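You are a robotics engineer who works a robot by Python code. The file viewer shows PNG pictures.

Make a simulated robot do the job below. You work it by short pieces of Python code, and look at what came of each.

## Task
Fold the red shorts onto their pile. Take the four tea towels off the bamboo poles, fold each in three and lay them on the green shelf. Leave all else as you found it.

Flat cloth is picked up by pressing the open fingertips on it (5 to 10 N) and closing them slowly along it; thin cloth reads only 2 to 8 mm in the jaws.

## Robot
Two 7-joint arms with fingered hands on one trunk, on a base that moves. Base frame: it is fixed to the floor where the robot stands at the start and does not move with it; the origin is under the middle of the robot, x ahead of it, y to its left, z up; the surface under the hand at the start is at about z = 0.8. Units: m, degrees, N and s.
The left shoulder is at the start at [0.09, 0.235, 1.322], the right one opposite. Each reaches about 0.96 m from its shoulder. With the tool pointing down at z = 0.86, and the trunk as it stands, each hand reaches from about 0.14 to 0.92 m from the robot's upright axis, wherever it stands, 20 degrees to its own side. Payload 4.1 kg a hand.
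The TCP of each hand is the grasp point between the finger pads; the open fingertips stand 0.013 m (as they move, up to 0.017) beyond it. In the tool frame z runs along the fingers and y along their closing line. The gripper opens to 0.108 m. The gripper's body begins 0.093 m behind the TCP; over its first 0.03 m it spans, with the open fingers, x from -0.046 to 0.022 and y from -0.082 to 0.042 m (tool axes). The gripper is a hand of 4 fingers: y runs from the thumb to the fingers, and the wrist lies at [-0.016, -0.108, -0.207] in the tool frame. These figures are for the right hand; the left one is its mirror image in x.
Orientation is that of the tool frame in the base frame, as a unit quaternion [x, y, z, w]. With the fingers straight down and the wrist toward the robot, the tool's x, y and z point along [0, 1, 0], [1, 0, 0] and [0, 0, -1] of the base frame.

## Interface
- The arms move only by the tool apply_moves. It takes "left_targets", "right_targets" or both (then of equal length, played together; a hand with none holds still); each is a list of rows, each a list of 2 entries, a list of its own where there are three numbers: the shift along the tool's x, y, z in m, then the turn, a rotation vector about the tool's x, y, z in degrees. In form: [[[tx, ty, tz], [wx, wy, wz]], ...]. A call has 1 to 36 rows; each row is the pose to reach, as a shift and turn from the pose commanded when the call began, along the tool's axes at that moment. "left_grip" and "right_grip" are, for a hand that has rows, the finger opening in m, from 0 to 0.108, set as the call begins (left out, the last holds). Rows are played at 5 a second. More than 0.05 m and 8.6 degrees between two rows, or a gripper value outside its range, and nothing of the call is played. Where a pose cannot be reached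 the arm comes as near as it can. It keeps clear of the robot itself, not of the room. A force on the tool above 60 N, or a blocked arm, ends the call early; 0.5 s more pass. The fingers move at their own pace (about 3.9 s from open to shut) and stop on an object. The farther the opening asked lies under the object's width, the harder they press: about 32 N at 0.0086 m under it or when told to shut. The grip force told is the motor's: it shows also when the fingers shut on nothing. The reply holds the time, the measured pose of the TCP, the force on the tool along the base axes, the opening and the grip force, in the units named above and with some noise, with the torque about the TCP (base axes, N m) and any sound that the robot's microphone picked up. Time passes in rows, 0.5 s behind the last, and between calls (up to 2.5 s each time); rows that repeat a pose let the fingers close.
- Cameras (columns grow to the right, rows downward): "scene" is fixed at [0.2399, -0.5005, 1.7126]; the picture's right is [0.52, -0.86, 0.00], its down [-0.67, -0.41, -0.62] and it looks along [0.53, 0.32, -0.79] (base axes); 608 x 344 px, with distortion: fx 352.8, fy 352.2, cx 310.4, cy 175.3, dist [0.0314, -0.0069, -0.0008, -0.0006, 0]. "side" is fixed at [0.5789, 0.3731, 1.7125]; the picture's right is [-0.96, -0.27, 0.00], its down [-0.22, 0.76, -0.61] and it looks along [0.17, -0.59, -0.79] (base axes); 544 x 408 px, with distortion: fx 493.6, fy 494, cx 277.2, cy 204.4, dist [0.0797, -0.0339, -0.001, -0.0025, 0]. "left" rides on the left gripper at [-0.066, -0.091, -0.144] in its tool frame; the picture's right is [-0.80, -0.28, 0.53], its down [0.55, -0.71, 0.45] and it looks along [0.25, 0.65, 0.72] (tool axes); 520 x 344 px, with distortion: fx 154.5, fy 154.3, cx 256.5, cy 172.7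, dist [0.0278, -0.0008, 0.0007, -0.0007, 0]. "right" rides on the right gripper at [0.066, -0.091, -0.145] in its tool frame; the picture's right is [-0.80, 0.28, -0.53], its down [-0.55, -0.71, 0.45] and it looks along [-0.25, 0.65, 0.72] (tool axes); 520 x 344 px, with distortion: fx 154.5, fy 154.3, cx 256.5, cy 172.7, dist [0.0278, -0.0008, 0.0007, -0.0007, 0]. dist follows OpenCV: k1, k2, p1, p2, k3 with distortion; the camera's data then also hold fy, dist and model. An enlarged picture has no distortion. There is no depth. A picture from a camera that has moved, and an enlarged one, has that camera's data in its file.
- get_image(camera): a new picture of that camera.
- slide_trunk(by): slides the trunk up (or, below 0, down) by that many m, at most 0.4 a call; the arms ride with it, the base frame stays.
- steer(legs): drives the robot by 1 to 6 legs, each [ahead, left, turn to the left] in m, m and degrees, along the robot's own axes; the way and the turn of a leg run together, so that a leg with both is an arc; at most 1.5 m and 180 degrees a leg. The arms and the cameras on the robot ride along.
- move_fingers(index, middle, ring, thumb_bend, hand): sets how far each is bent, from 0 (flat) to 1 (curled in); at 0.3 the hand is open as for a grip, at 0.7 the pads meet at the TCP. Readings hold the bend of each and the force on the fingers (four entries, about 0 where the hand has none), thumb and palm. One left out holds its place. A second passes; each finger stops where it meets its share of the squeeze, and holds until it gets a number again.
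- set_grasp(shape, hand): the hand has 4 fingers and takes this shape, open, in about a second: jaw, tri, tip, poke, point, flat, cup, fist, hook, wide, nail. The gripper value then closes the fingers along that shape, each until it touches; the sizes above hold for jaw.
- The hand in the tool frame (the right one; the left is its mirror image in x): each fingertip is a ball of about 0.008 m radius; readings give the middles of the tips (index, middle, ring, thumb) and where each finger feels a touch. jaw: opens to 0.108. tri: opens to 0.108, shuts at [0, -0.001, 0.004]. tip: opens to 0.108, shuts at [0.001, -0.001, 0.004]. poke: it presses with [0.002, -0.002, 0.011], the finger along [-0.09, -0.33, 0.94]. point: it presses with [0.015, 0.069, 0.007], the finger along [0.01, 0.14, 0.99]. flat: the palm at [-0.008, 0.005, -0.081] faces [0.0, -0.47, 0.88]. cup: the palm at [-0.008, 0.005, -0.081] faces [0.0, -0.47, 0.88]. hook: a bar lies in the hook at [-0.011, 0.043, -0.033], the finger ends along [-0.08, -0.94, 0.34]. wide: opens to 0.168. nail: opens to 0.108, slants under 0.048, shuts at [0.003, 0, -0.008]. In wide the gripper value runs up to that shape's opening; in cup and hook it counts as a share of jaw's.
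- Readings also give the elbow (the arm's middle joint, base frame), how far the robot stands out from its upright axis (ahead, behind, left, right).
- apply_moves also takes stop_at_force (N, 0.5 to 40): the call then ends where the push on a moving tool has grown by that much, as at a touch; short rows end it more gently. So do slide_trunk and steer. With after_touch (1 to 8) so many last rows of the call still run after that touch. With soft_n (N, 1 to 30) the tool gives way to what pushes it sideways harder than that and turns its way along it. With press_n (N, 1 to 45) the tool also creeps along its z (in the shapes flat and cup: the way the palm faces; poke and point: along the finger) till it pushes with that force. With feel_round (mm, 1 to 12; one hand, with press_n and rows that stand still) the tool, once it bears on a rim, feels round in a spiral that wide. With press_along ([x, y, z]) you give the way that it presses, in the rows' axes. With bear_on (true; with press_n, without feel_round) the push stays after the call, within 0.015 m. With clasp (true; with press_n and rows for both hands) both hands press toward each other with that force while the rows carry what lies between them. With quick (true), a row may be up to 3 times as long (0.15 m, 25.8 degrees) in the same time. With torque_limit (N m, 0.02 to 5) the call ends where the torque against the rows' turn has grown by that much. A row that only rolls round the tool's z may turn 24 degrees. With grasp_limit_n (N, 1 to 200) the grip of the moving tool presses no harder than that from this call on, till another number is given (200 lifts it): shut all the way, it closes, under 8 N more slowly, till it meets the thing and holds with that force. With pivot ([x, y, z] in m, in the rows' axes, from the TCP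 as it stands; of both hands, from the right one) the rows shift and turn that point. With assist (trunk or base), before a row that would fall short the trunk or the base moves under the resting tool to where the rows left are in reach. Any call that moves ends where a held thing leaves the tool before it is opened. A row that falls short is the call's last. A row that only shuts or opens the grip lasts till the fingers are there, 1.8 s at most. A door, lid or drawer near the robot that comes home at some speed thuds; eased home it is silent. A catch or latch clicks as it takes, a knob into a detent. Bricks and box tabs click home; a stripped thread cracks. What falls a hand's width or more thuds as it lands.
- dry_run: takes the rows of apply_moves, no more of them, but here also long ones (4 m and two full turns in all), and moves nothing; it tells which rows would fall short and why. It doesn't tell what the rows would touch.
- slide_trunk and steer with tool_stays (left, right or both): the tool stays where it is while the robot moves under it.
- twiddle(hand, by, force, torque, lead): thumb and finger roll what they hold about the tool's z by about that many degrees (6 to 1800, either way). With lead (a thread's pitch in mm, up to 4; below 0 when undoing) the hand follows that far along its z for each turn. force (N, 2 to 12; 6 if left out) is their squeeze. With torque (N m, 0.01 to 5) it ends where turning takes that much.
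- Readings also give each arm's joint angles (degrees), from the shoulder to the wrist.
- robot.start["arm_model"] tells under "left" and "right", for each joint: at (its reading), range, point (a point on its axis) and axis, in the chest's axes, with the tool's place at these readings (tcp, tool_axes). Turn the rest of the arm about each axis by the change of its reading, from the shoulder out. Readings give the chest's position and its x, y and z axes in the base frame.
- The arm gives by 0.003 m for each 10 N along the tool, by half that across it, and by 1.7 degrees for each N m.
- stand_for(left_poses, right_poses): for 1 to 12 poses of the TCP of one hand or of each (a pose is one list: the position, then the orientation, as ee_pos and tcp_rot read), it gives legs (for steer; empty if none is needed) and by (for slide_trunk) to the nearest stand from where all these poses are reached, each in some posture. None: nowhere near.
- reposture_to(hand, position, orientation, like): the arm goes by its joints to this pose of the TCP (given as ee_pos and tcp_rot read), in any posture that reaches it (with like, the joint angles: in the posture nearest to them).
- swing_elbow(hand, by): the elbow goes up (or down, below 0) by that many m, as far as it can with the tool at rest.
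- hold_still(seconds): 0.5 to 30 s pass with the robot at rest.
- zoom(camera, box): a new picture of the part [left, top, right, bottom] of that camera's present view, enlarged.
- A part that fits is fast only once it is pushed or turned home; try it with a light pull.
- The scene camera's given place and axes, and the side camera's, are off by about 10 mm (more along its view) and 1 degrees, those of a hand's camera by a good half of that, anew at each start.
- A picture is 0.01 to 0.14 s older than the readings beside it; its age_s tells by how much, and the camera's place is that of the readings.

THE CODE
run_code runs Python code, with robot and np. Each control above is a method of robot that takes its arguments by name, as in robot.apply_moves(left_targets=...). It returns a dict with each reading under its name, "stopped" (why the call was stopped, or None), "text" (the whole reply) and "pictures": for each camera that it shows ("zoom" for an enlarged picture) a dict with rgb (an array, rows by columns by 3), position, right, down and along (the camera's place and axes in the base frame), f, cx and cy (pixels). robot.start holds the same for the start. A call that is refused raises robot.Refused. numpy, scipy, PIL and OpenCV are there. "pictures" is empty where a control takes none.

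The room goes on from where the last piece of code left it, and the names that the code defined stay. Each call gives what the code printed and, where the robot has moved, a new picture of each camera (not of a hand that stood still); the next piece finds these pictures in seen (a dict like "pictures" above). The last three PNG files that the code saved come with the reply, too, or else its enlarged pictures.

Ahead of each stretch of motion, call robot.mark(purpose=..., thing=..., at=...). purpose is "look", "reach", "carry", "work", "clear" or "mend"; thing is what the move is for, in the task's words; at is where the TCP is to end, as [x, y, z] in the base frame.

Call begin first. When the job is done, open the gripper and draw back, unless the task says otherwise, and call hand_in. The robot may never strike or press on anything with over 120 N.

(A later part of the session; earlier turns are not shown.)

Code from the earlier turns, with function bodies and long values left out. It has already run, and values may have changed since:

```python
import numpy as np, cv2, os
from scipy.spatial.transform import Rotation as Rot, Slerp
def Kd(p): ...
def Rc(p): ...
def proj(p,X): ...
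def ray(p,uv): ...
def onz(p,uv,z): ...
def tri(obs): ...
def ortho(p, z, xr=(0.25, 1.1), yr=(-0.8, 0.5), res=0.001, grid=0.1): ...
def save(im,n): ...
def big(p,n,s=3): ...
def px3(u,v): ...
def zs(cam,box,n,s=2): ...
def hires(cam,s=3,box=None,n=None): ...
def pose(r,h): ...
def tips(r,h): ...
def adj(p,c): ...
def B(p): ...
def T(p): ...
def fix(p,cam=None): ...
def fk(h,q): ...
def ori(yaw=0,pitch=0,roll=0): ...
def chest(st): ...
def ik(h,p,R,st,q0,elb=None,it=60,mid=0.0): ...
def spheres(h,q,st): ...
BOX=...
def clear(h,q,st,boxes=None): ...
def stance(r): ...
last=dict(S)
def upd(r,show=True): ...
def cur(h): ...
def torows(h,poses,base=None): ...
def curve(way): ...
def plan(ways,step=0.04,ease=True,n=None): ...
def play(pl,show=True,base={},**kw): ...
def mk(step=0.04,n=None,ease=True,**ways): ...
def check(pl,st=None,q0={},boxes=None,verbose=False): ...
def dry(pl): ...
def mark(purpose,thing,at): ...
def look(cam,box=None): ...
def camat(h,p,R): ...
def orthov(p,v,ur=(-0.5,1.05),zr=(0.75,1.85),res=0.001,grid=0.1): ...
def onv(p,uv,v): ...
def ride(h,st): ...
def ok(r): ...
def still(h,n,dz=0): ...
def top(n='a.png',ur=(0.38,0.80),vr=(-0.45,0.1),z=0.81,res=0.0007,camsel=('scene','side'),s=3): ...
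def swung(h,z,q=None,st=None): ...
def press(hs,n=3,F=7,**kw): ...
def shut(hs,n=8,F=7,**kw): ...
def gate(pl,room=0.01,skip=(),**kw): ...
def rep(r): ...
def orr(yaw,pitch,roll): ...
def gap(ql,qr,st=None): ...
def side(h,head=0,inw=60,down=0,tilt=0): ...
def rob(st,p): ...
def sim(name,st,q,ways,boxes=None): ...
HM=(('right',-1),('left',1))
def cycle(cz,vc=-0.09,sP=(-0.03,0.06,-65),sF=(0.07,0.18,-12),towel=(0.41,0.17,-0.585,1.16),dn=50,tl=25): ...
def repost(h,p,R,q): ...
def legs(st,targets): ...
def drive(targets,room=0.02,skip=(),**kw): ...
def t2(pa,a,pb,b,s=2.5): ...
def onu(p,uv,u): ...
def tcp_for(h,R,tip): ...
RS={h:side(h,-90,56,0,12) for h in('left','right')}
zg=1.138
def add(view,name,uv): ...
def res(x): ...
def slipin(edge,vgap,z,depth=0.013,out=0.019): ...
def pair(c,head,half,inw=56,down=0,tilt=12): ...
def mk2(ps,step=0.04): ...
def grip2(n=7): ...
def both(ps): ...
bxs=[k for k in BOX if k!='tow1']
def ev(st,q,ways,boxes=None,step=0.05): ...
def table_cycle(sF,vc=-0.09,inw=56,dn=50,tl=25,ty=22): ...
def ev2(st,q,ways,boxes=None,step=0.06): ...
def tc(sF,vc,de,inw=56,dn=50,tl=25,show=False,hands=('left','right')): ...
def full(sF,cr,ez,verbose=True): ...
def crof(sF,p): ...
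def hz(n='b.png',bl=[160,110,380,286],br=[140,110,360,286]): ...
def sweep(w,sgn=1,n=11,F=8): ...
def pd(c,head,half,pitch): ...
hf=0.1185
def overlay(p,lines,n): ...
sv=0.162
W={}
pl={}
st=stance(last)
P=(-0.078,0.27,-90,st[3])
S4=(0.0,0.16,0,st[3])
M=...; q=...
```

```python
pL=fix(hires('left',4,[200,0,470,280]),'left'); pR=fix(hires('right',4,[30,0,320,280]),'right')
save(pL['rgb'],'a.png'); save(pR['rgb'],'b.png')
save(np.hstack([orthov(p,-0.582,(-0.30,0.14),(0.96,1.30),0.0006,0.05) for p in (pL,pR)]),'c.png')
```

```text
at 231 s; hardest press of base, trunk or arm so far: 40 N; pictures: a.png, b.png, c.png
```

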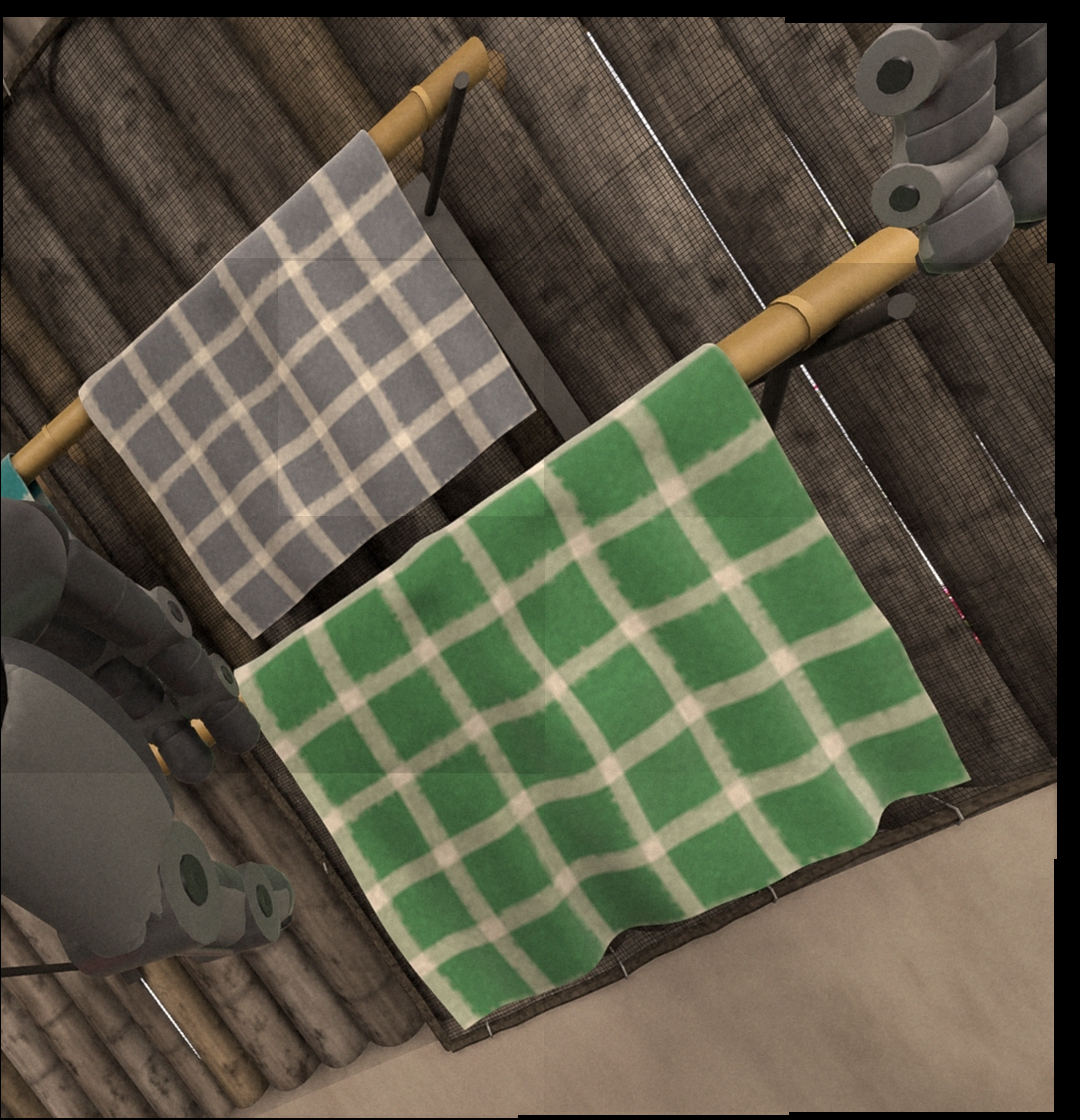

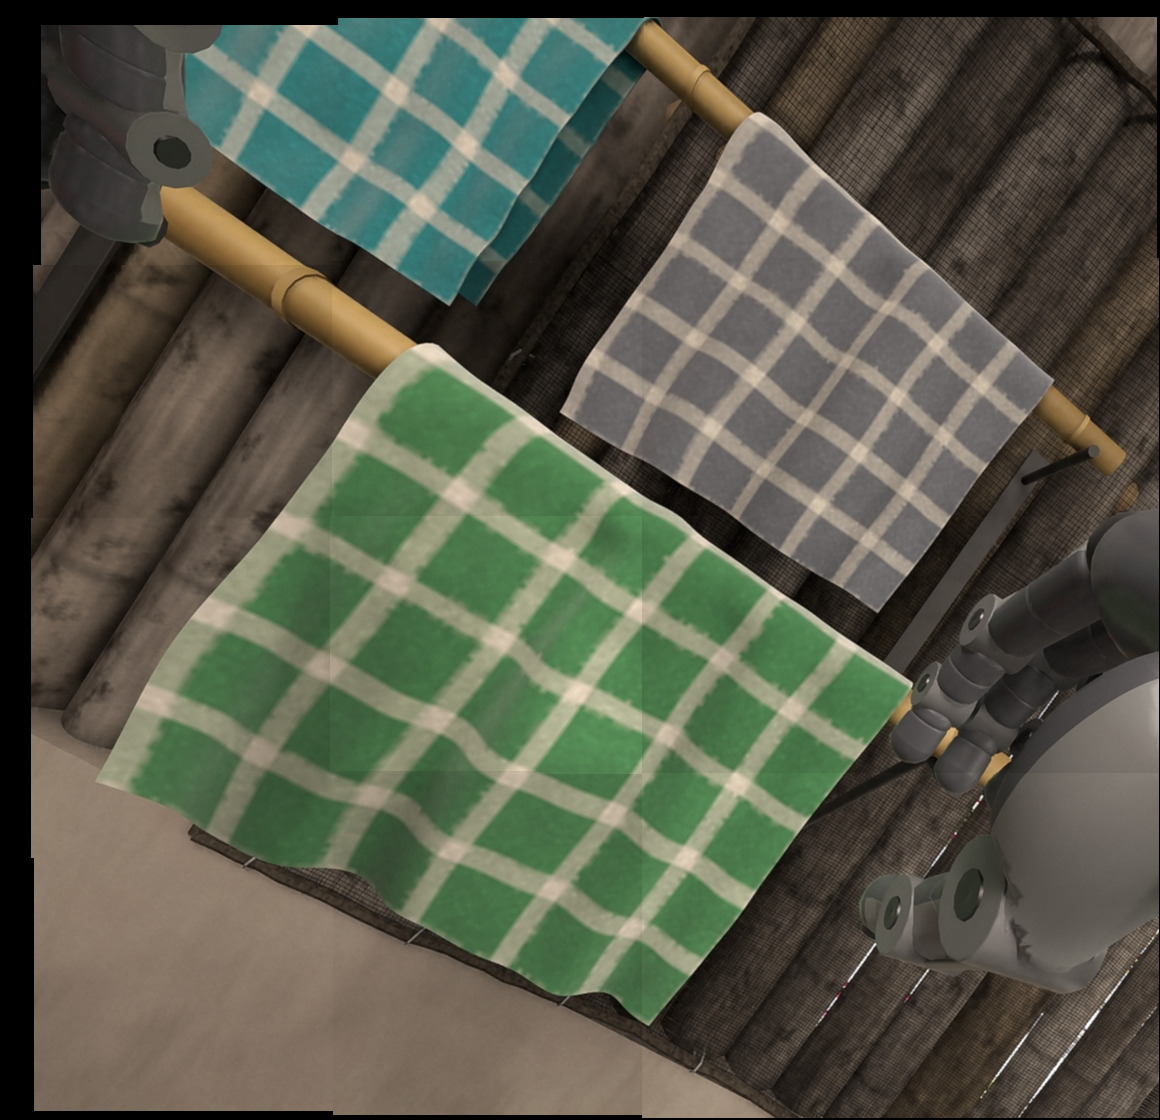

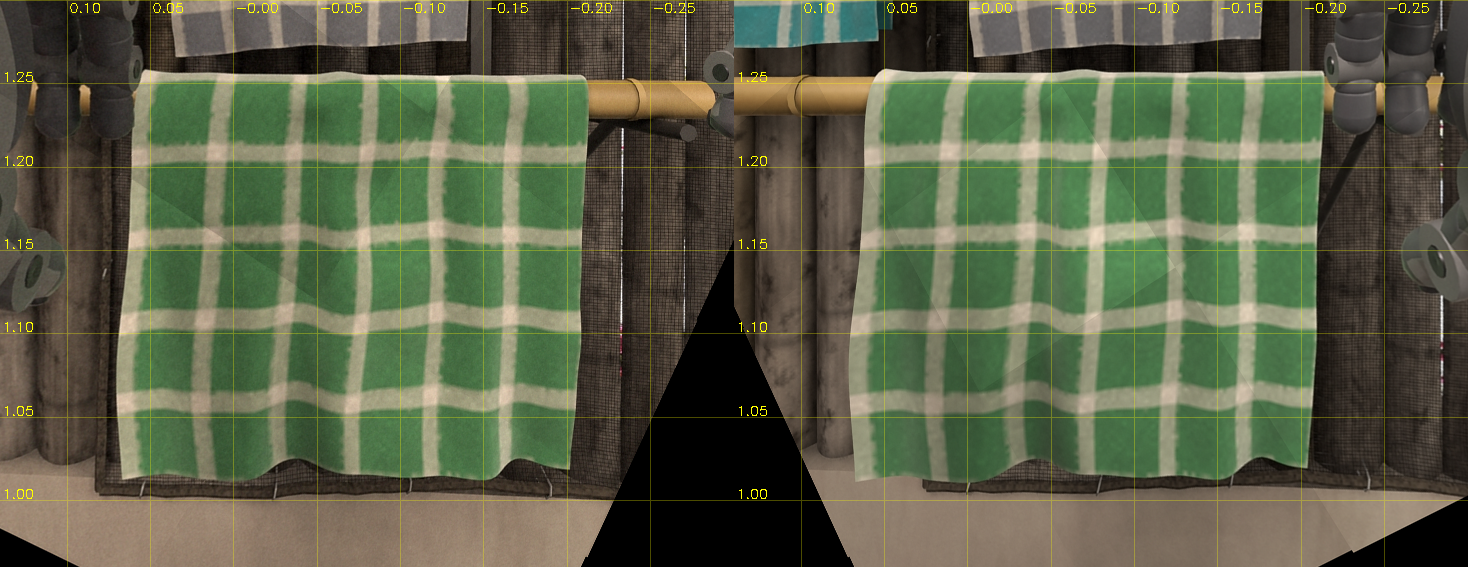

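```python
for n,a,b in [('g left',(333,822),(277,521)),('g right',(821,529),(803,820)),('g hem L',(467,1028),(97,781)),('g hem R',(970,778),(649,1025)),('g cross',(730,578),(737,785)),('g cross2',(398,778),(394,582)),
              ('grey hem L',(257,638),(560,412)),('grey hem R',(536,409),(878,612)),('grey cross R',(385,280),(940,436)),('grey cross L',(193,455),(737,278)),('grey top L',(80,395),(755,113)),('grey top R',(365,131),(1053,382))]:
    X,e=t2(pL,a,pR,b,1); print(n,X.round(4),np.round(e,2))
print(zg,last['left_fingertips'],last['right_fingertips'])
```

```text
g left [ 0.0547 -0.5682  1.1604] [0.8 1. ]
g right [-0.2091 -0.5874  1.1575] [7.1 5.8]
g hem L [ 0.0639 -0.5777  1.0155] [0.8 1. ]
g hem R [-0.2059 -0.5904  1.0132] [0.6 0.5]
g cross [-0.1681 -0.5859  1.1581] [1.9 1.7]
g cross2 [ 0.0144 -0.5838  1.1581] [0.1 0.2]
grey hem L [ 0.0594 -0.7396  1.2654] [0.7 0.8]
grey hem R [-0.1978 -0.7507  1.2821] [1.5 1.4]
grey cross R [-0.1572 -0.7233  1.4114] [1.  0.9]
grey cross L [ 0.0172 -0.7453  1.4118] [1.7 1.9]
grey top L [ 0.0614 -0.7395  1.5017] [0.6 0.7]
grey top R [-0.205  -0.7454  1.5047] [2.2 1.8]
1.138 [[-0.0095, 0.026, 0.0043], [0.01, 0.0259, 0.0041], [0.0276, 0.0261, 0.0], [0.0027, -0.0265, 0.0028]] [[0.0094, 0.027, 0.0042], [-0.0101, 0.0255, 0.0045], [-0.0267, 0.0259, -0.0005], [-0.002, -0.0272, 0.0034]]
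at 231 s; hardest press of base, trunk or arm so far: 40 N; pictures: none, as the robot has not moved
```

```python
zg=1.154; edge={'left':0.060,'right':-0.209}; vf={'left':-0.574,'right':-0.588}
mark('reach','green tea towel',(0.04,-0.585,zg))
W={}
for h,m in HM:
    p=tcp_for(h,RS[h],(edge[h]+m*0.02,vf[h]+0.028,zg)); p0,R0=cur(h)
    mid=Slerp([0,1],Rot.concatenate([R0,RS[h]]))(0.7)
    W[h]=[(p+[0,0.04,0.02],mid),(p,RS[h])]
gate(mk(step=0.043,**W),room=0.012)
pL=fix(hires('left',3,[170,40,520,344]),'left'); pR=fix(hires('right',3,[0,40,350,344]),'right')
save(pL['rgb'],'a.png'); save(pR['rgb'],'b.png')
```

```text
right 12 rows; least room [0.047, 'knuckle', 'tow1', 11] err 0.0 end q [ 34.  18. -12. 101.  12. -42.  94.]
left 12 rows; least room [0.061, 'knuckle', 'pole1', 10] err 0.0 end q [ 33.  20. -14. 102.  13. -42.  96.]
t 234.6 | stance [ -0.082   0.263 -89.3     1.249]
  left [ 0.0694 -0.5225  1.151 ] F [0.8 2.  0.3] w 0.0355 g 0.1 ff [0.0, 0.1, 0.0, 0.0, 0.0, 0.1] q [ 33.  19. -13. 104.  13. -43.  94.]
  right [-0.2187 -0.5363  1.1518] F [ 1.7  0.7 -2.3] w 0.037 g 0.1 ff [0.1, 0.1, 0.1, 0.0, 0.0, 0.0] q [ 34.  18. -12. 101.  12. -42.  94.]
at 235 s; hardest press of base, trunk or arm so far: 40 N; pictures: scene, right, left, side, a.png, b.png
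```

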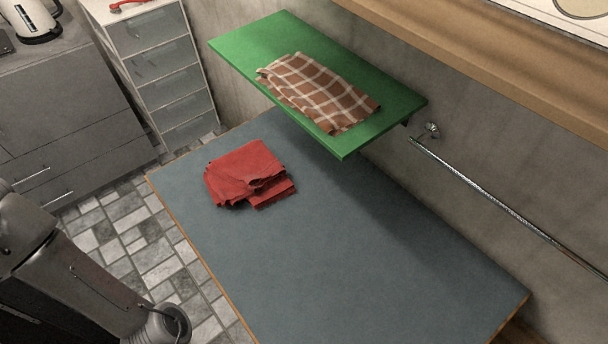

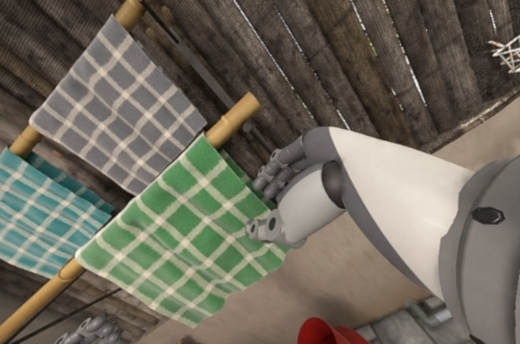

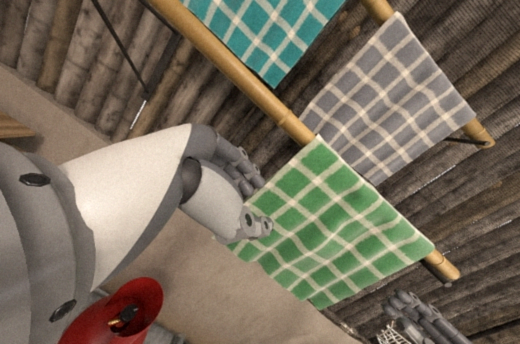

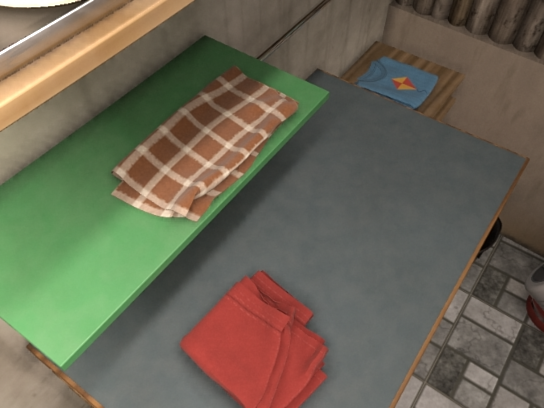

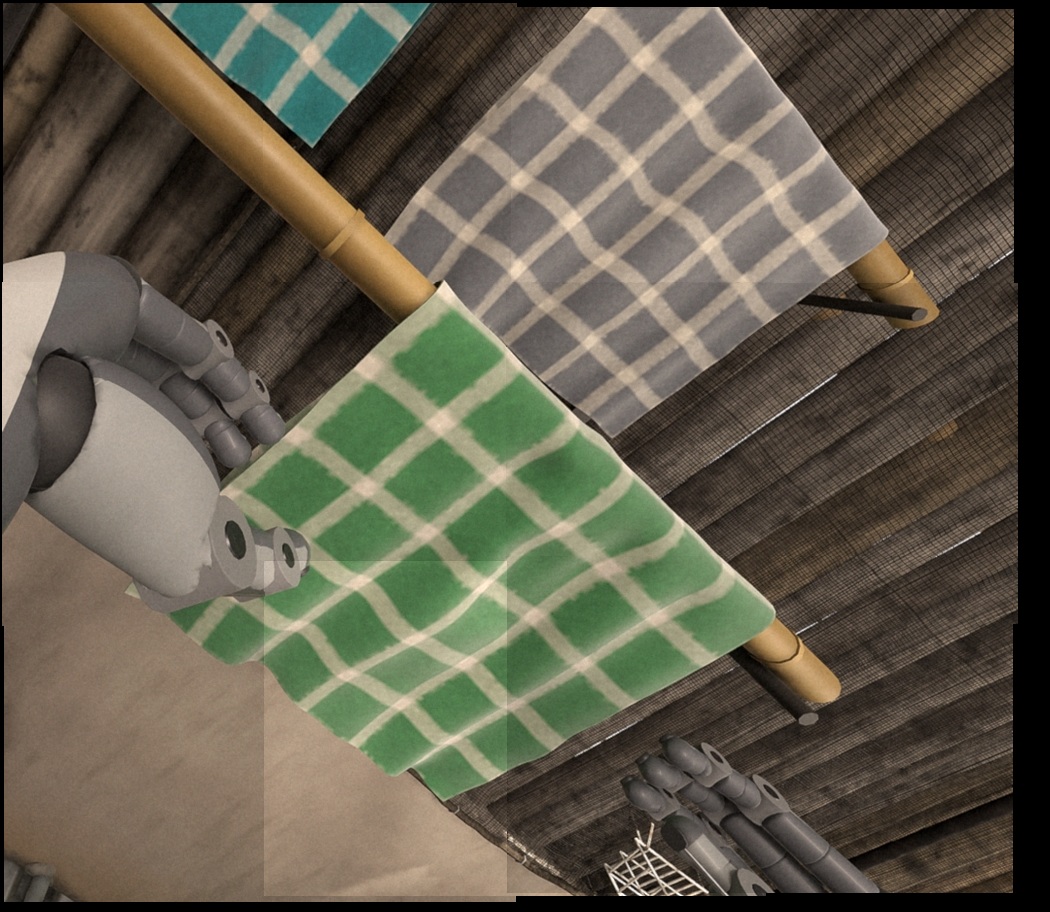

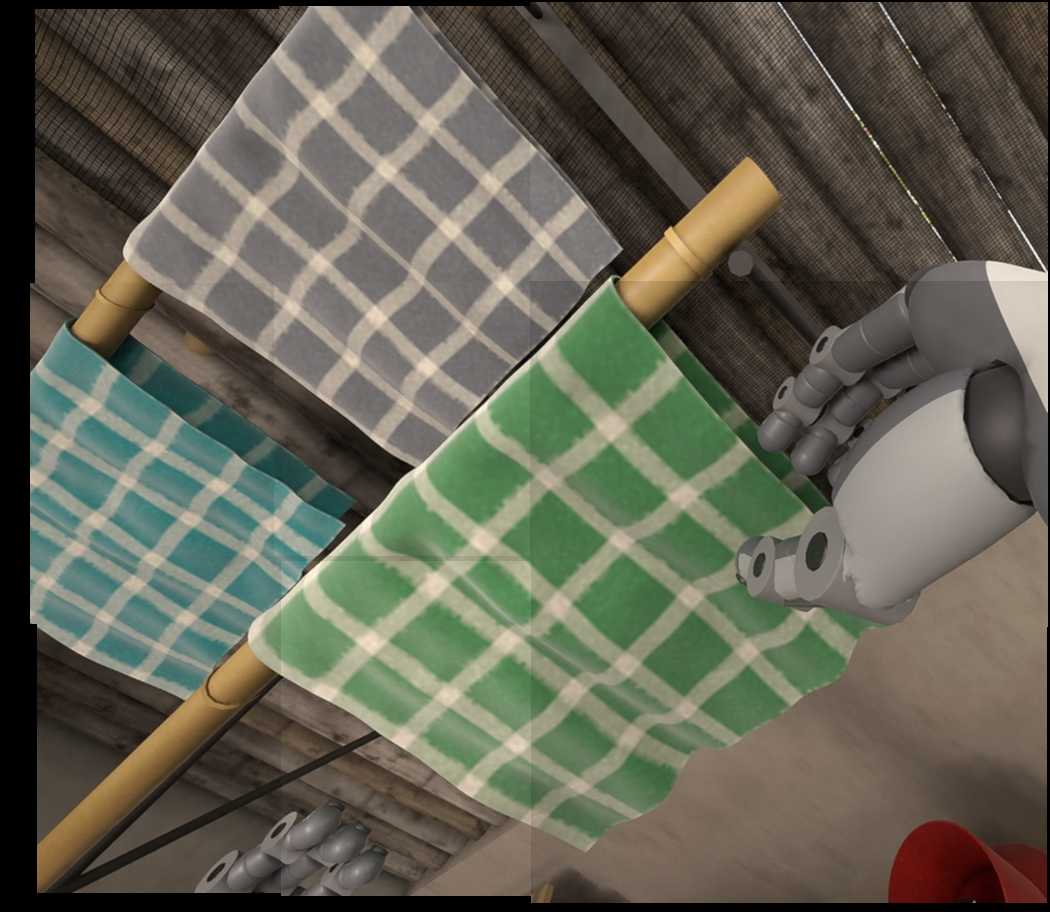

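```python
for n,a,b in [('L1',(363,355),(322,692)),('L2',(287,425),(403,738)),('L3',(222,484),(474,792)),('R1',(700,672),(681,360)),('R2',(622,712),(746,440)),('R3',(552,748),(806,503)),('Lc2',(368,487),(447,697)),('Rc2',(585,664),(685,497))]:
    X,e=t2(pL,a,pR,b,1); print(n,X.round(4),np.round(e,2))
for u in (-0.205,-0.21,-0.215): print(u,onu(pR,np.array([[665,322],[738,410],[796,474]],float),u).round(3).tolist())
print(onv(pL,np.array([[305,403]],float),-0.61), pL['position'],pR['position'])
```

```text
L1 [ 0.0597 -0.5832  1.2056] [2.3 2. ]
L2 [ 0.0623 -0.5845  1.1542] [2.  1.7]
L3 [ 0.0656 -0.5818  1.1025] [8.5 7.7]
R1 [-0.2165 -0.583   1.2038] [ 8.4 10.5]
R2 [-0.2115 -0.583   1.155 ] [ 7.9 10. ]
R3 [-0.2097 -0.5849  1.1063] [ 8.9 10.9]
Lc2 [ 0.0103 -0.5784  1.1584] [1.3 1.3]
Rc2 [-0.169  -0.5839  1.1577] [0.9 1. ]
-0.205 [[-0.205, -0.662, 1.223], [-0.205, -0.64, 1.158], [-0.205, -0.632, 1.105]]
-0.21 [[-0.21, -0.64, 1.223], [-0.21, -0.62, 1.164], [-0.21, -0.613, 1.115]]
-0.215 [[-0.215, -0.619, 1.224], [-0.215, -0.6, 1.169], [-0.215, -0.594, 1.124]]
[[ 0.0569 -0.61    1.1637]] [ 0.1212 -0.3664  1.2255] [-0.2706 -0.3815  1.2305]
at 235 s; hardest press of base, trunk or arm so far: 40 N; pictures: none, as the robot has not moved
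```

```python
pl,at=slipin({'left':0.062,'right':-0.2115},-0.597,zg)
mark('reach','green tea towel',at)
gate(pl,room=0.012,skip=['tow1'])
for h,m in HM: print(h,T(tips(last,h)).round(3))
hz('b.png',[190,100,390,260],[130,100,330,260])
```

```text
right 7 rows; least room [0.037, 'knuckle', 'pole1', 4] err 0.0 end q [ 39.  14. -13.  92.  10. -39.  93.]
left 7 rows; least room [0.037, 'knuckle', 'pole1', 4] err 0.0 end q [ 40.  15. -14.  90.  11. -38.  93.]
t 236.4 | stance [ -0.082   0.262 -89.3     1.248]
  left [ 0.0379 -0.573   1.1522] F [ 3.   1.7 -0.4] w 0.0355 g 0.0 ff [0.0, 0.0, 0.0, 0.0, 0.0, 0.1] q [ 40.  16. -14.  92.  12. -39.  94.]
  right [-0.1886 -0.5731  1.1512] F [ 0.5  0.2 -3.3] w 0.037 g 0.0 ff [0.1, 0.0, 0.0, 0.0, 0.0, 0.1] q [ 39.  14. -13.  93.  10. -40.  92.]
right [[-0.198 -0.598  1.163]
 [-0.201 -0.597  1.144]
 [-0.209 -0.594  1.128]
 [-0.171 -0.552  1.145]]
left [[ 0.047 -0.597  1.164]
 [ 0.051 -0.597  1.145]
 [ 0.058 -0.595  1.128]
 [ 0.022 -0.553  1.146]]
at 236 s; hardest press of base, trunk or arm so far: 40 N; pictures: scene, right, left, side, b.png
```

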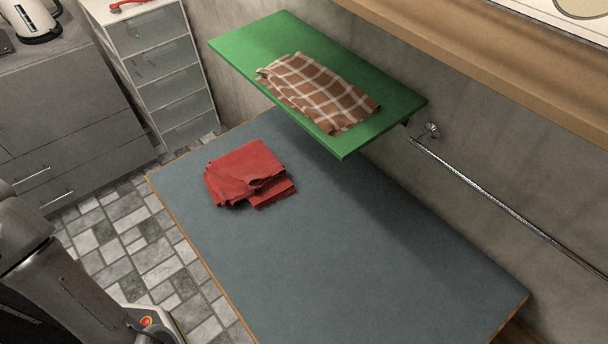

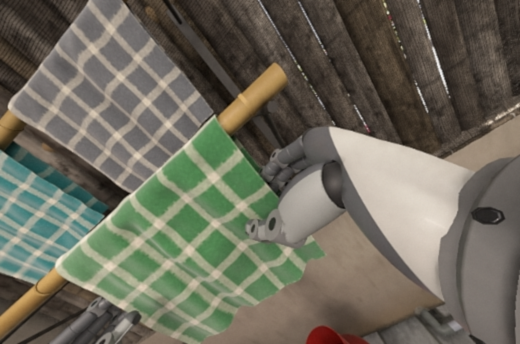

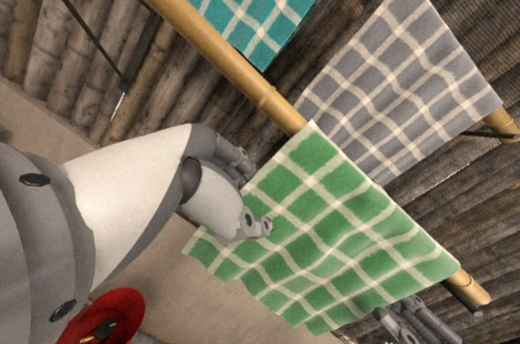

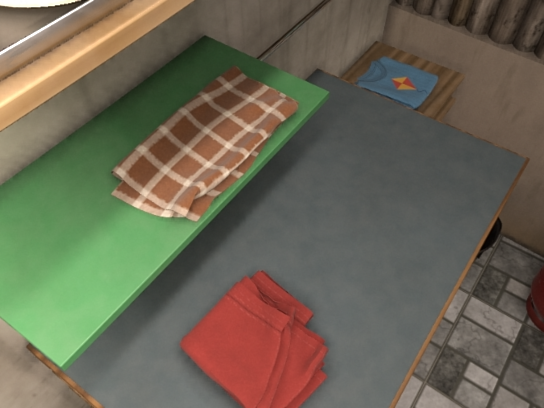

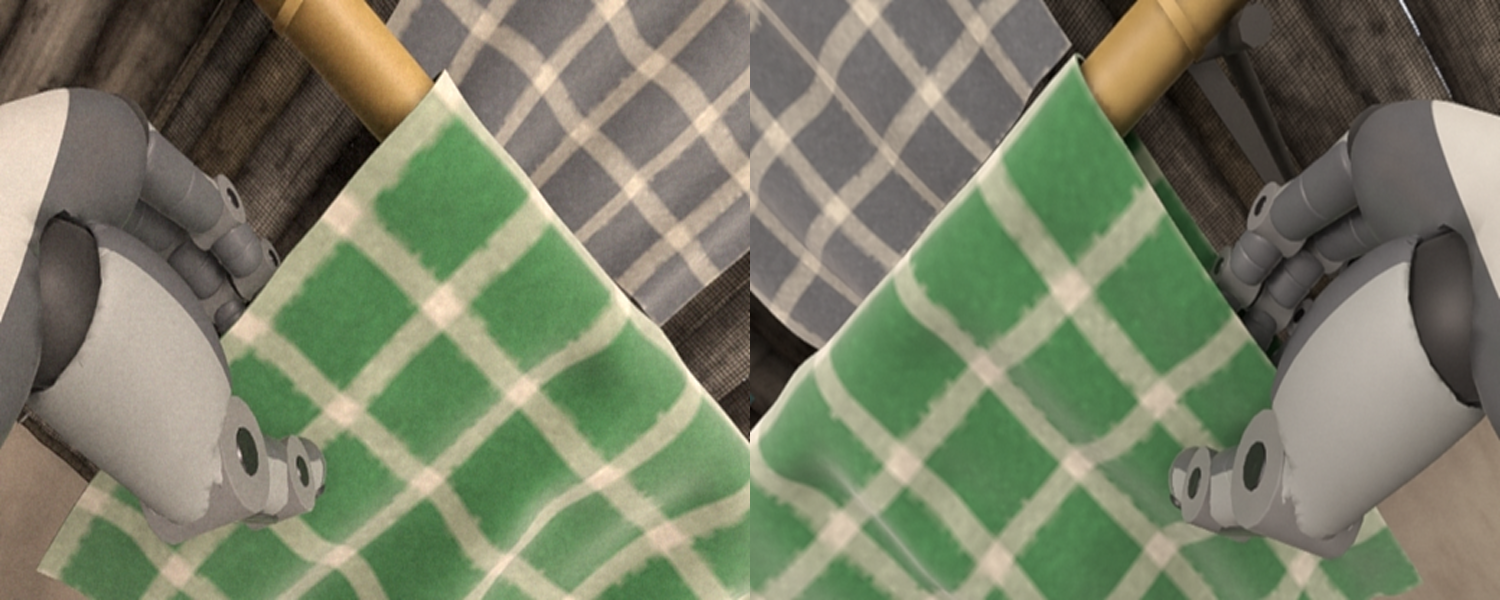

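```python
grip2(7)
st=stance(last); uc=(cur('left')[0][0]+cur('right')[0][0])/2
CP=rob(st,(0.60,0,1.372)); print(CP)
mark('carry','green tea towel',CP+[0.119,0,0])
gate(mk2([pair((uc,-0.49,1.172),-90,0.117),pair((uc,-0.395,1.27),-90,0.119,56,-6,14),pair(CP,st[2],0.119,56,-12,15)],0.03),room=0.012,skip=['tow1'])
save(np.hstack([cv2.resize(look(h)['rgb'],None,fx=1.7,fy=1.7,interpolation=cv2.INTER_CUBIC) for h in('left','right')]),'c.png')
```

```text
t 240.3 | stance [ -0.082   0.262 -89.3     1.248]
  left [ 0.0384 -0.5729  1.1521] F [ 2.9  0.3 -0.1] w 0.0 g 32.4 ff [0.1, 0.0, 0.1, 0.1, 0.1, 0.0] q [ 40.  16. -14.  92.  12. -39.  94.]
  right [-0.1885 -0.5728  1.1512] F [ 1.  -0.3 -3.3] w 0.0 g 31.7 ff [0.0, 0.0, 0.0, 0.0, 0.0, 0.0] q [ 39.  14. -13.  93.  10. -40.  92.]
[-0.0744 -0.3376  1.372 ]
left 13 rows; least room [0.041, 'knuckle', 'pole1', 0] err 0.0 end q [ 44.  22. -13. 139.   7. -79. 101.]
right 13 rows; least room [0.041, 'knuckle', 'pole1', 0] err 0.0 end q [ 44.  21. -11. 139.   8. -79. 100.]
t 244.0 | stance [ -0.082   0.264 -89.3     1.249]
  left [ 0.0451 -0.3365  1.3721] F [-1.   2.7 -1.2] w 0.0 g 32.2 ff [0.0, 0.0, 0.0, 0.1, 0.1, 0.0] q [ 44.  23. -12. 140.   8. -79. 102.]
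  right [-0.1926 -0.3384  1.3716] F [ 1.8  0.6 -3. ] w 0.0 g 32.0 ff [0.1, 0.0, 0.0, 0.0, 0.1, 0.1] q [ 45.  20. -12. 140.   7. -80. 100.]
at 245 s; hardest press of base, trunk or arm so far: 40 N; pictures: scene, right, left, side, c.png
```

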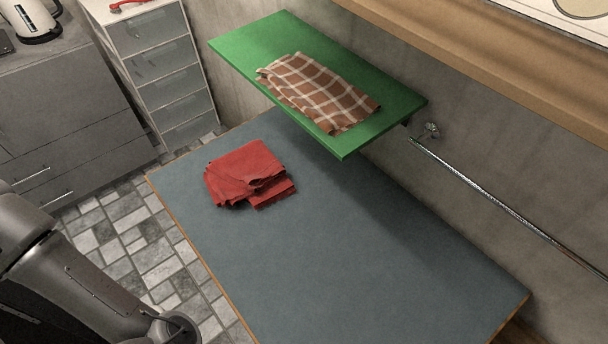

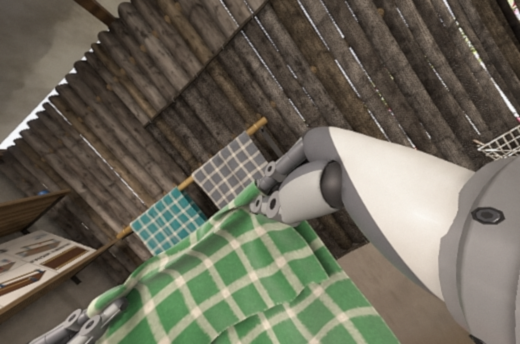

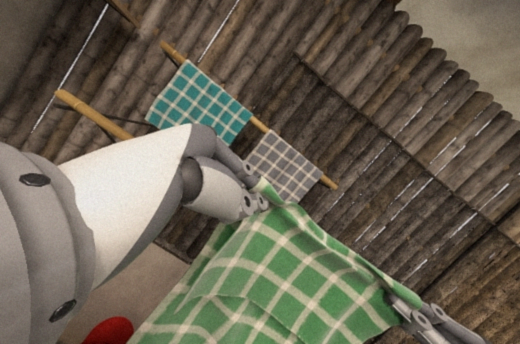

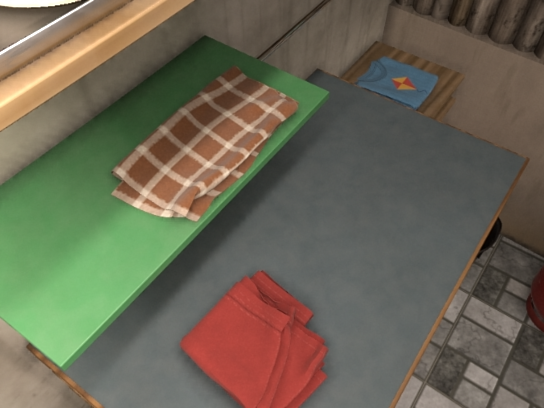

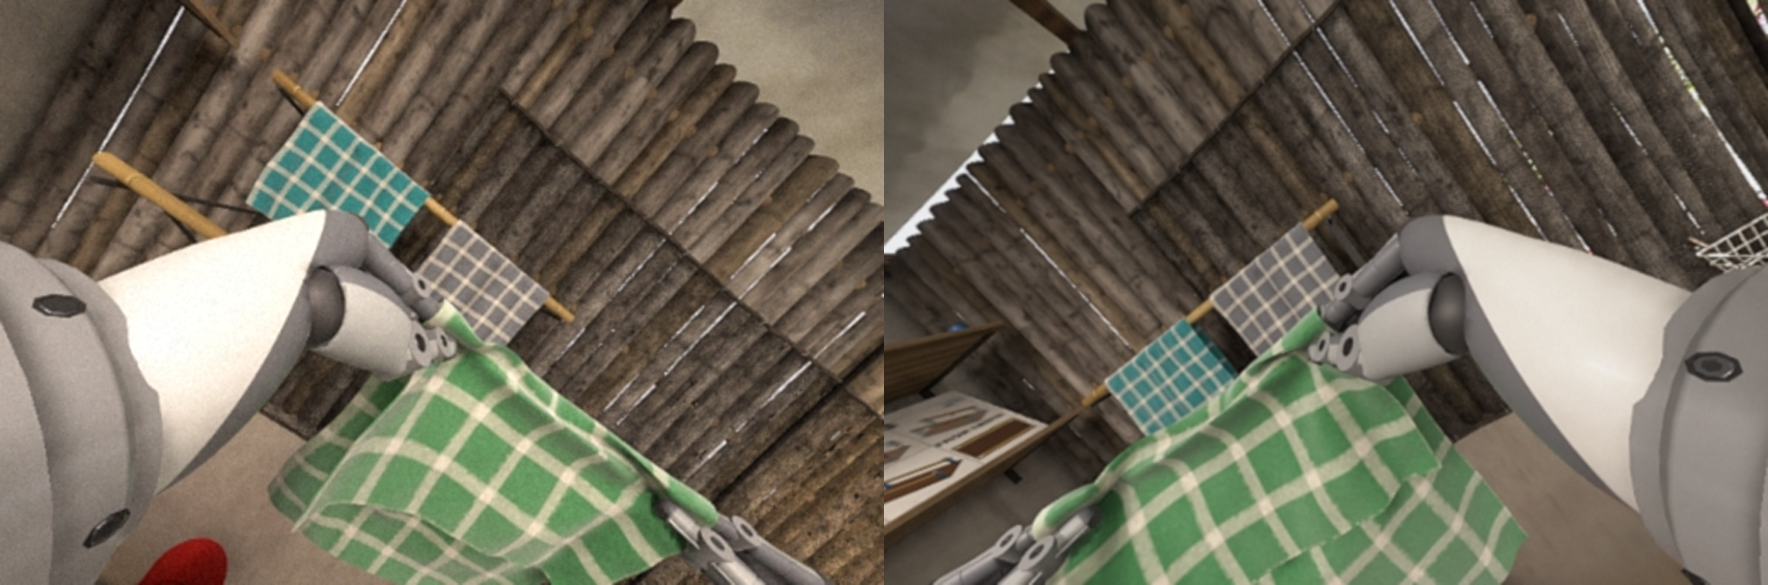

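```python
BOX.pop('tow1'); bxs=list(BOX)
mark('carry','green tea towel',(0.60,0.275,1.372))
drive([(0.0,0.155,0)],room=0.02)
print(robot.get_image(camera='scene')['text'][:80])
big(look('scene',[150,0,400,200]),'a.png',1.6); big(look('side',[150,0,480,330]),'b.png',1.6)
save(np.hstack([cv2.resize(look(h)['rgb'],None,fx=1.7,fy=1.7,interpolation=cv2.INTER_CUBIC) for h in('left','right')]),'c.png')
```

```text
drive: least room (np.float64(0.093), 'knuckle', 'upshelf', 'left')
t 250.7 | stance [0.004 0.161 0.7   1.249]
  left [0.6038 0.2887 1.3722] F [-1.7 -0.3 -2.3] w 0.0 g 31.4 ff [0.0, 0.1, 0.1, 0.0, 0.0, 0.0] q [ 44.  23. -12. 140.   8. -79. 102.]
  right [0.6057 0.0507 1.3714] F [ 0.6  2.5 -1.8] w 0.0 g 32.2 ff [0.0, 0.0, 0.0, 0.1, 0.0, 0.0] q [ 44.  21. -12. 140.   7. -80. 100.]
taken
at 252 s; hardest press of base, trunk or arm so far: 40 N; pictures: scene, right, left, side, a.png, b.png, c.png
```

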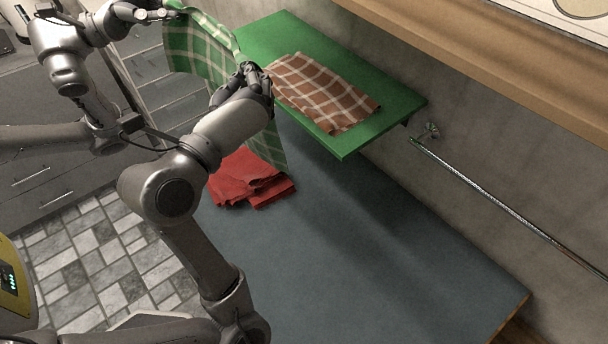

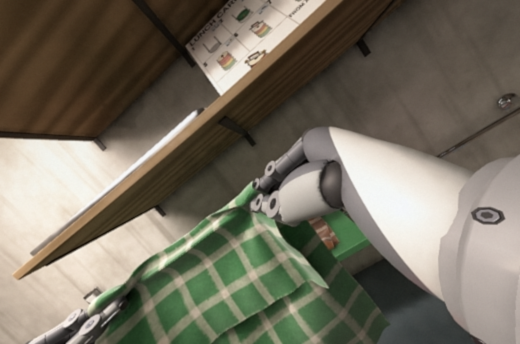

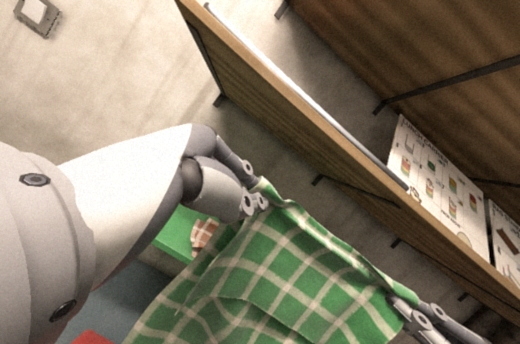

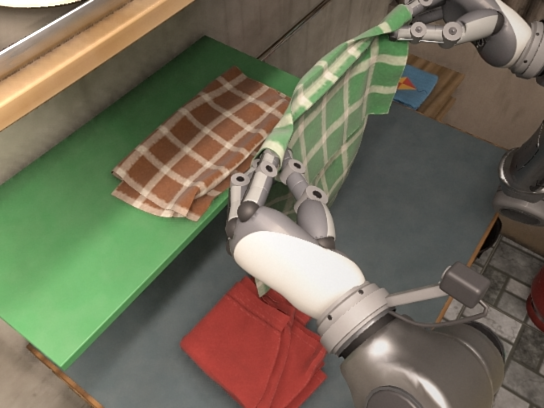

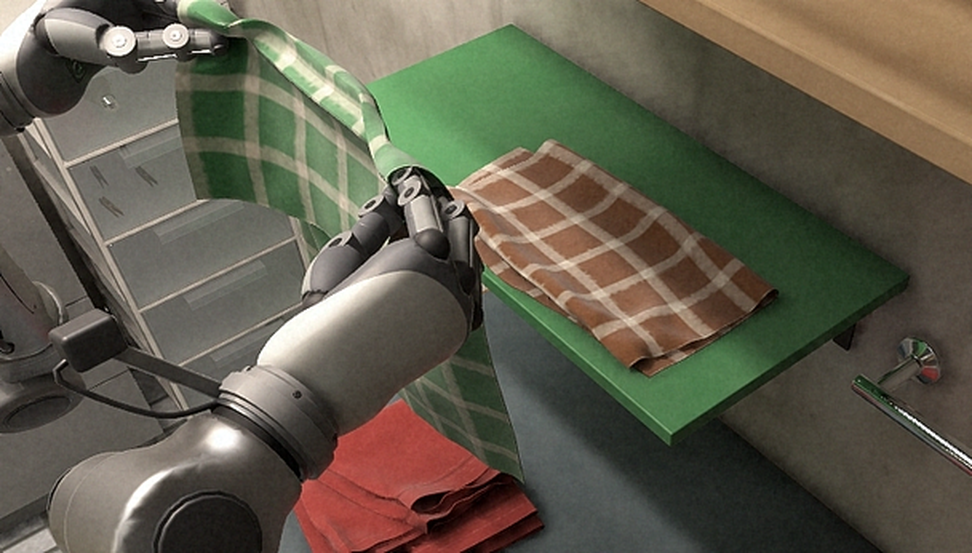

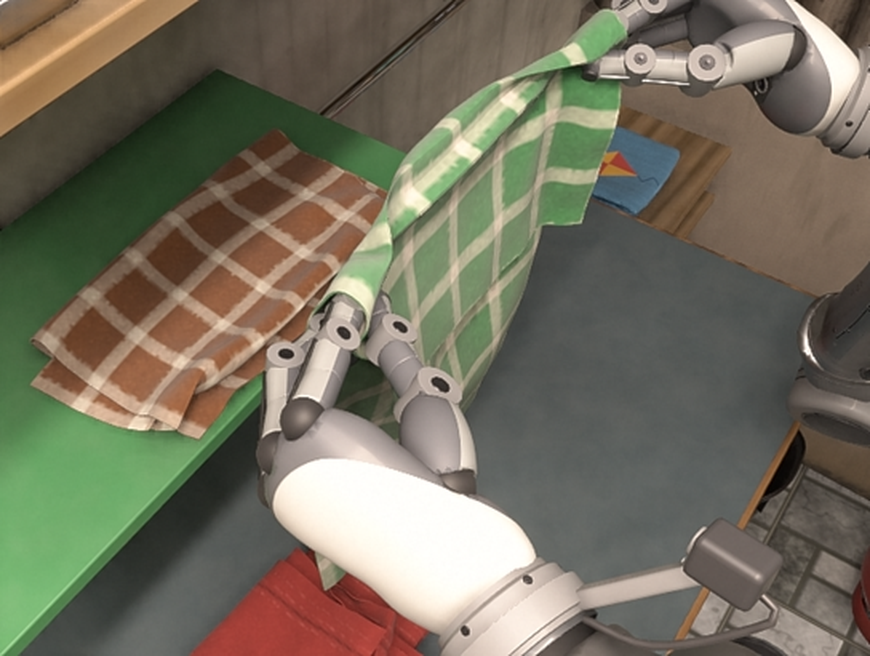

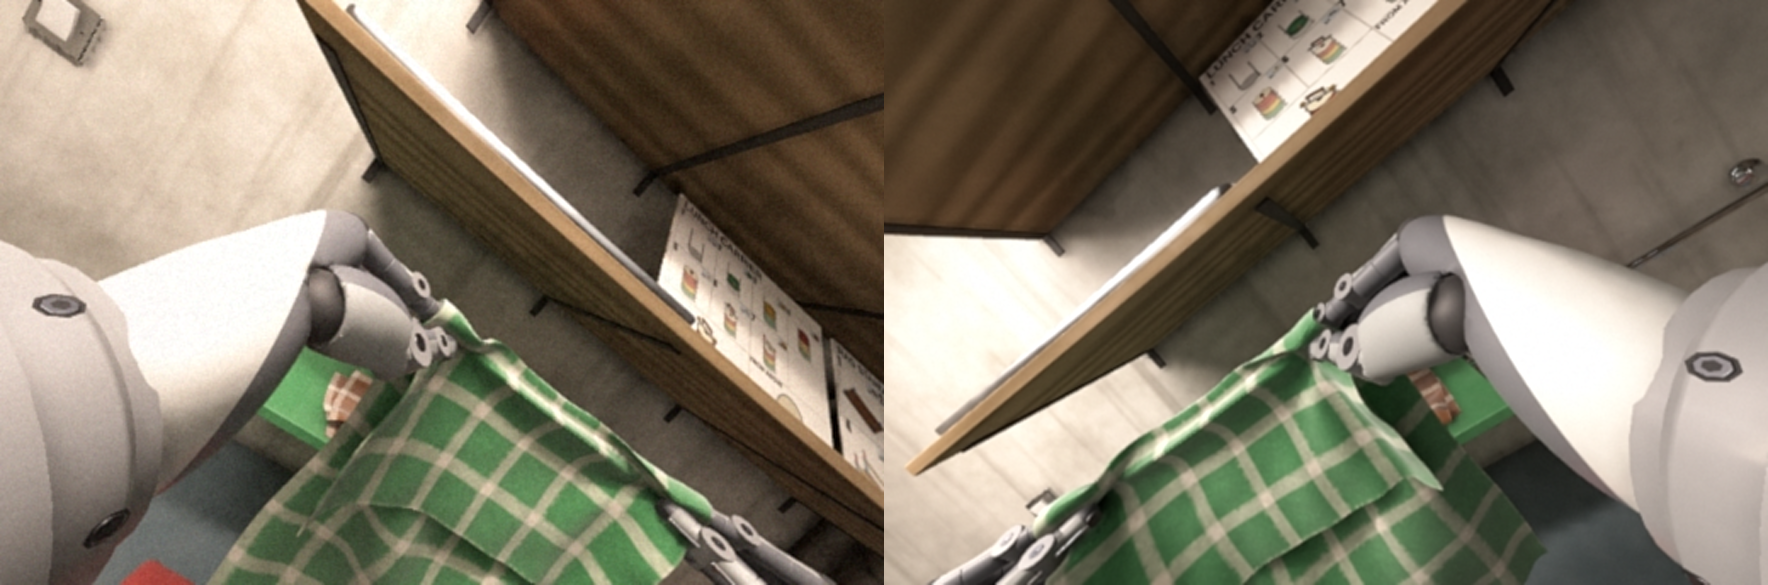

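```python
sv=0.153; hs=0.124
mark('carry','green tea towel',(0.855,sv+hs,1.372))
gate(mk2([pair((0.70,sv+0.004,1.375),0,hs,64,-12,15),pair((0.855,sv,1.372),0,hs,64,-12,15)],0.028),room=0.015)
top('a.png',ur=(0.70,1.03),vr=(-0.07,0.40),z=1.158)
```

```text
left 11 rows; least room [0.034, 'cam', 'upshelf', 8] err 0.0 end q [ 60.  24. -12.  87.  30. -43.  83.]
right 11 rows; least room [0.034, 'cam', 'upshelf', 8] err 0.0 end q [ 58.  25.  -8.  89.  33. -45.  79.]
t 254.2 | stance [0.006 0.161 0.7   1.249]
  left [0.856  0.2759 1.3716] F [-2.8 -2.  -0.8] w 0.0 g 32.1 ff [0.1, 0.1, 0.0, 0.1, 0.1, 0.1] q [ 60.  24. -11.  89.  31. -44.  83.]
  right [0.8557 0.0293 1.372 ] F [ 0.8  4.4 -3.4] w 0.0 g 32.7 ff [0.0, 0.0, 0.0, 0.0, 0.1, 0.1] q [ 59.  25.  -8.  90.  33. -46.  80.]
at 255 s; hardest press of base, trunk or arm so far: 40 N; pictures: scene, right, left, side, a.png
```

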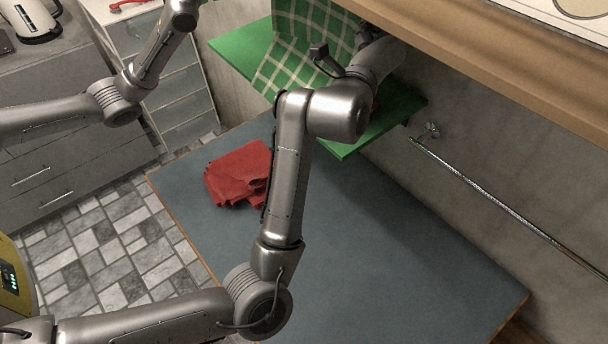

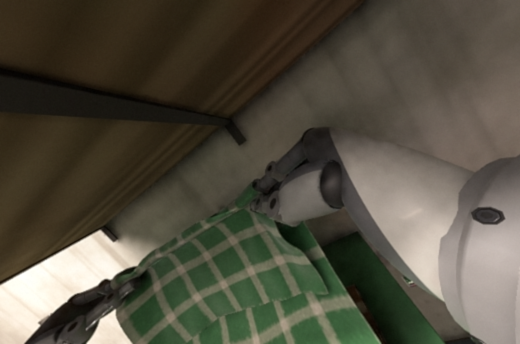

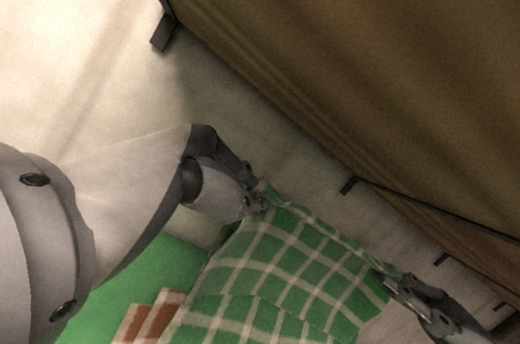

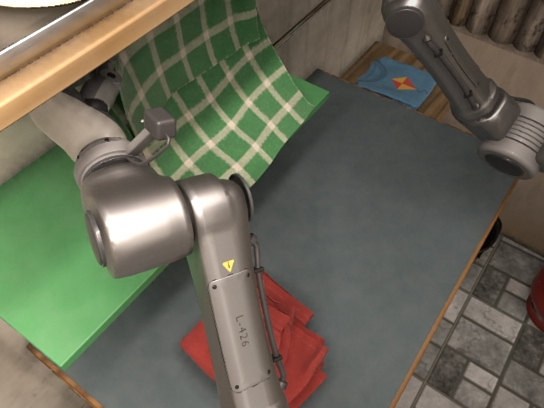

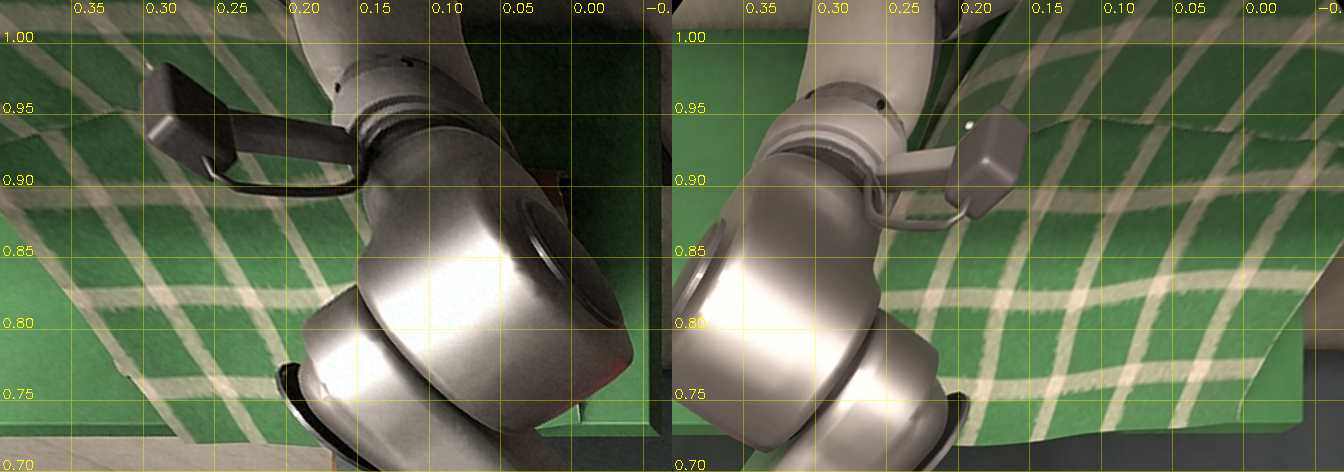

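```python
hs=0.1225
gate(mk2([pair((0.886,sv+0.003,1.374),0,hs,64,-12,15)],0.012),room=0.015)
top('a.png',ur=(0.70,1.03),vr=(-0.07,0.40),z=1.158)
```

```text
left 4 rows; least room [0.033, 'cam', 'upshelf', 2] err 0.0 end q [ 64.  24. -13.  80.  33. -39.  80.]
right 4 rows; least room [0.033, 'cam', 'upshelf', 2] err 0.0 end q [ 62.  25.  -8.  81.  35. -42.  76.]
t 255.9 | stance [0.006 0.162 0.7   1.249]
  left [0.8855 0.2794 1.3737] F [-4.9 -3.1 -1.4] w 0.0 g 31.7 ff [0.1, 0.0, 0.1, 0.0, 0.0, 0.0] q [ 63.  24. -12.  81.  33. -40.  80.]
  right [0.8858 0.0339 1.3738] F [ 0.   4.5 -3.7] w 0.0 g 31.7 ff [0.2, 0.0, 0.1, 0.0, 0.1, 0.1] q [ 62.  24.  -8.  82.  34. -42.  77.]
at 256 s; hardest press of base, trunk or arm so far: 40 N; pictures: scene, right, left, side, a.png
```

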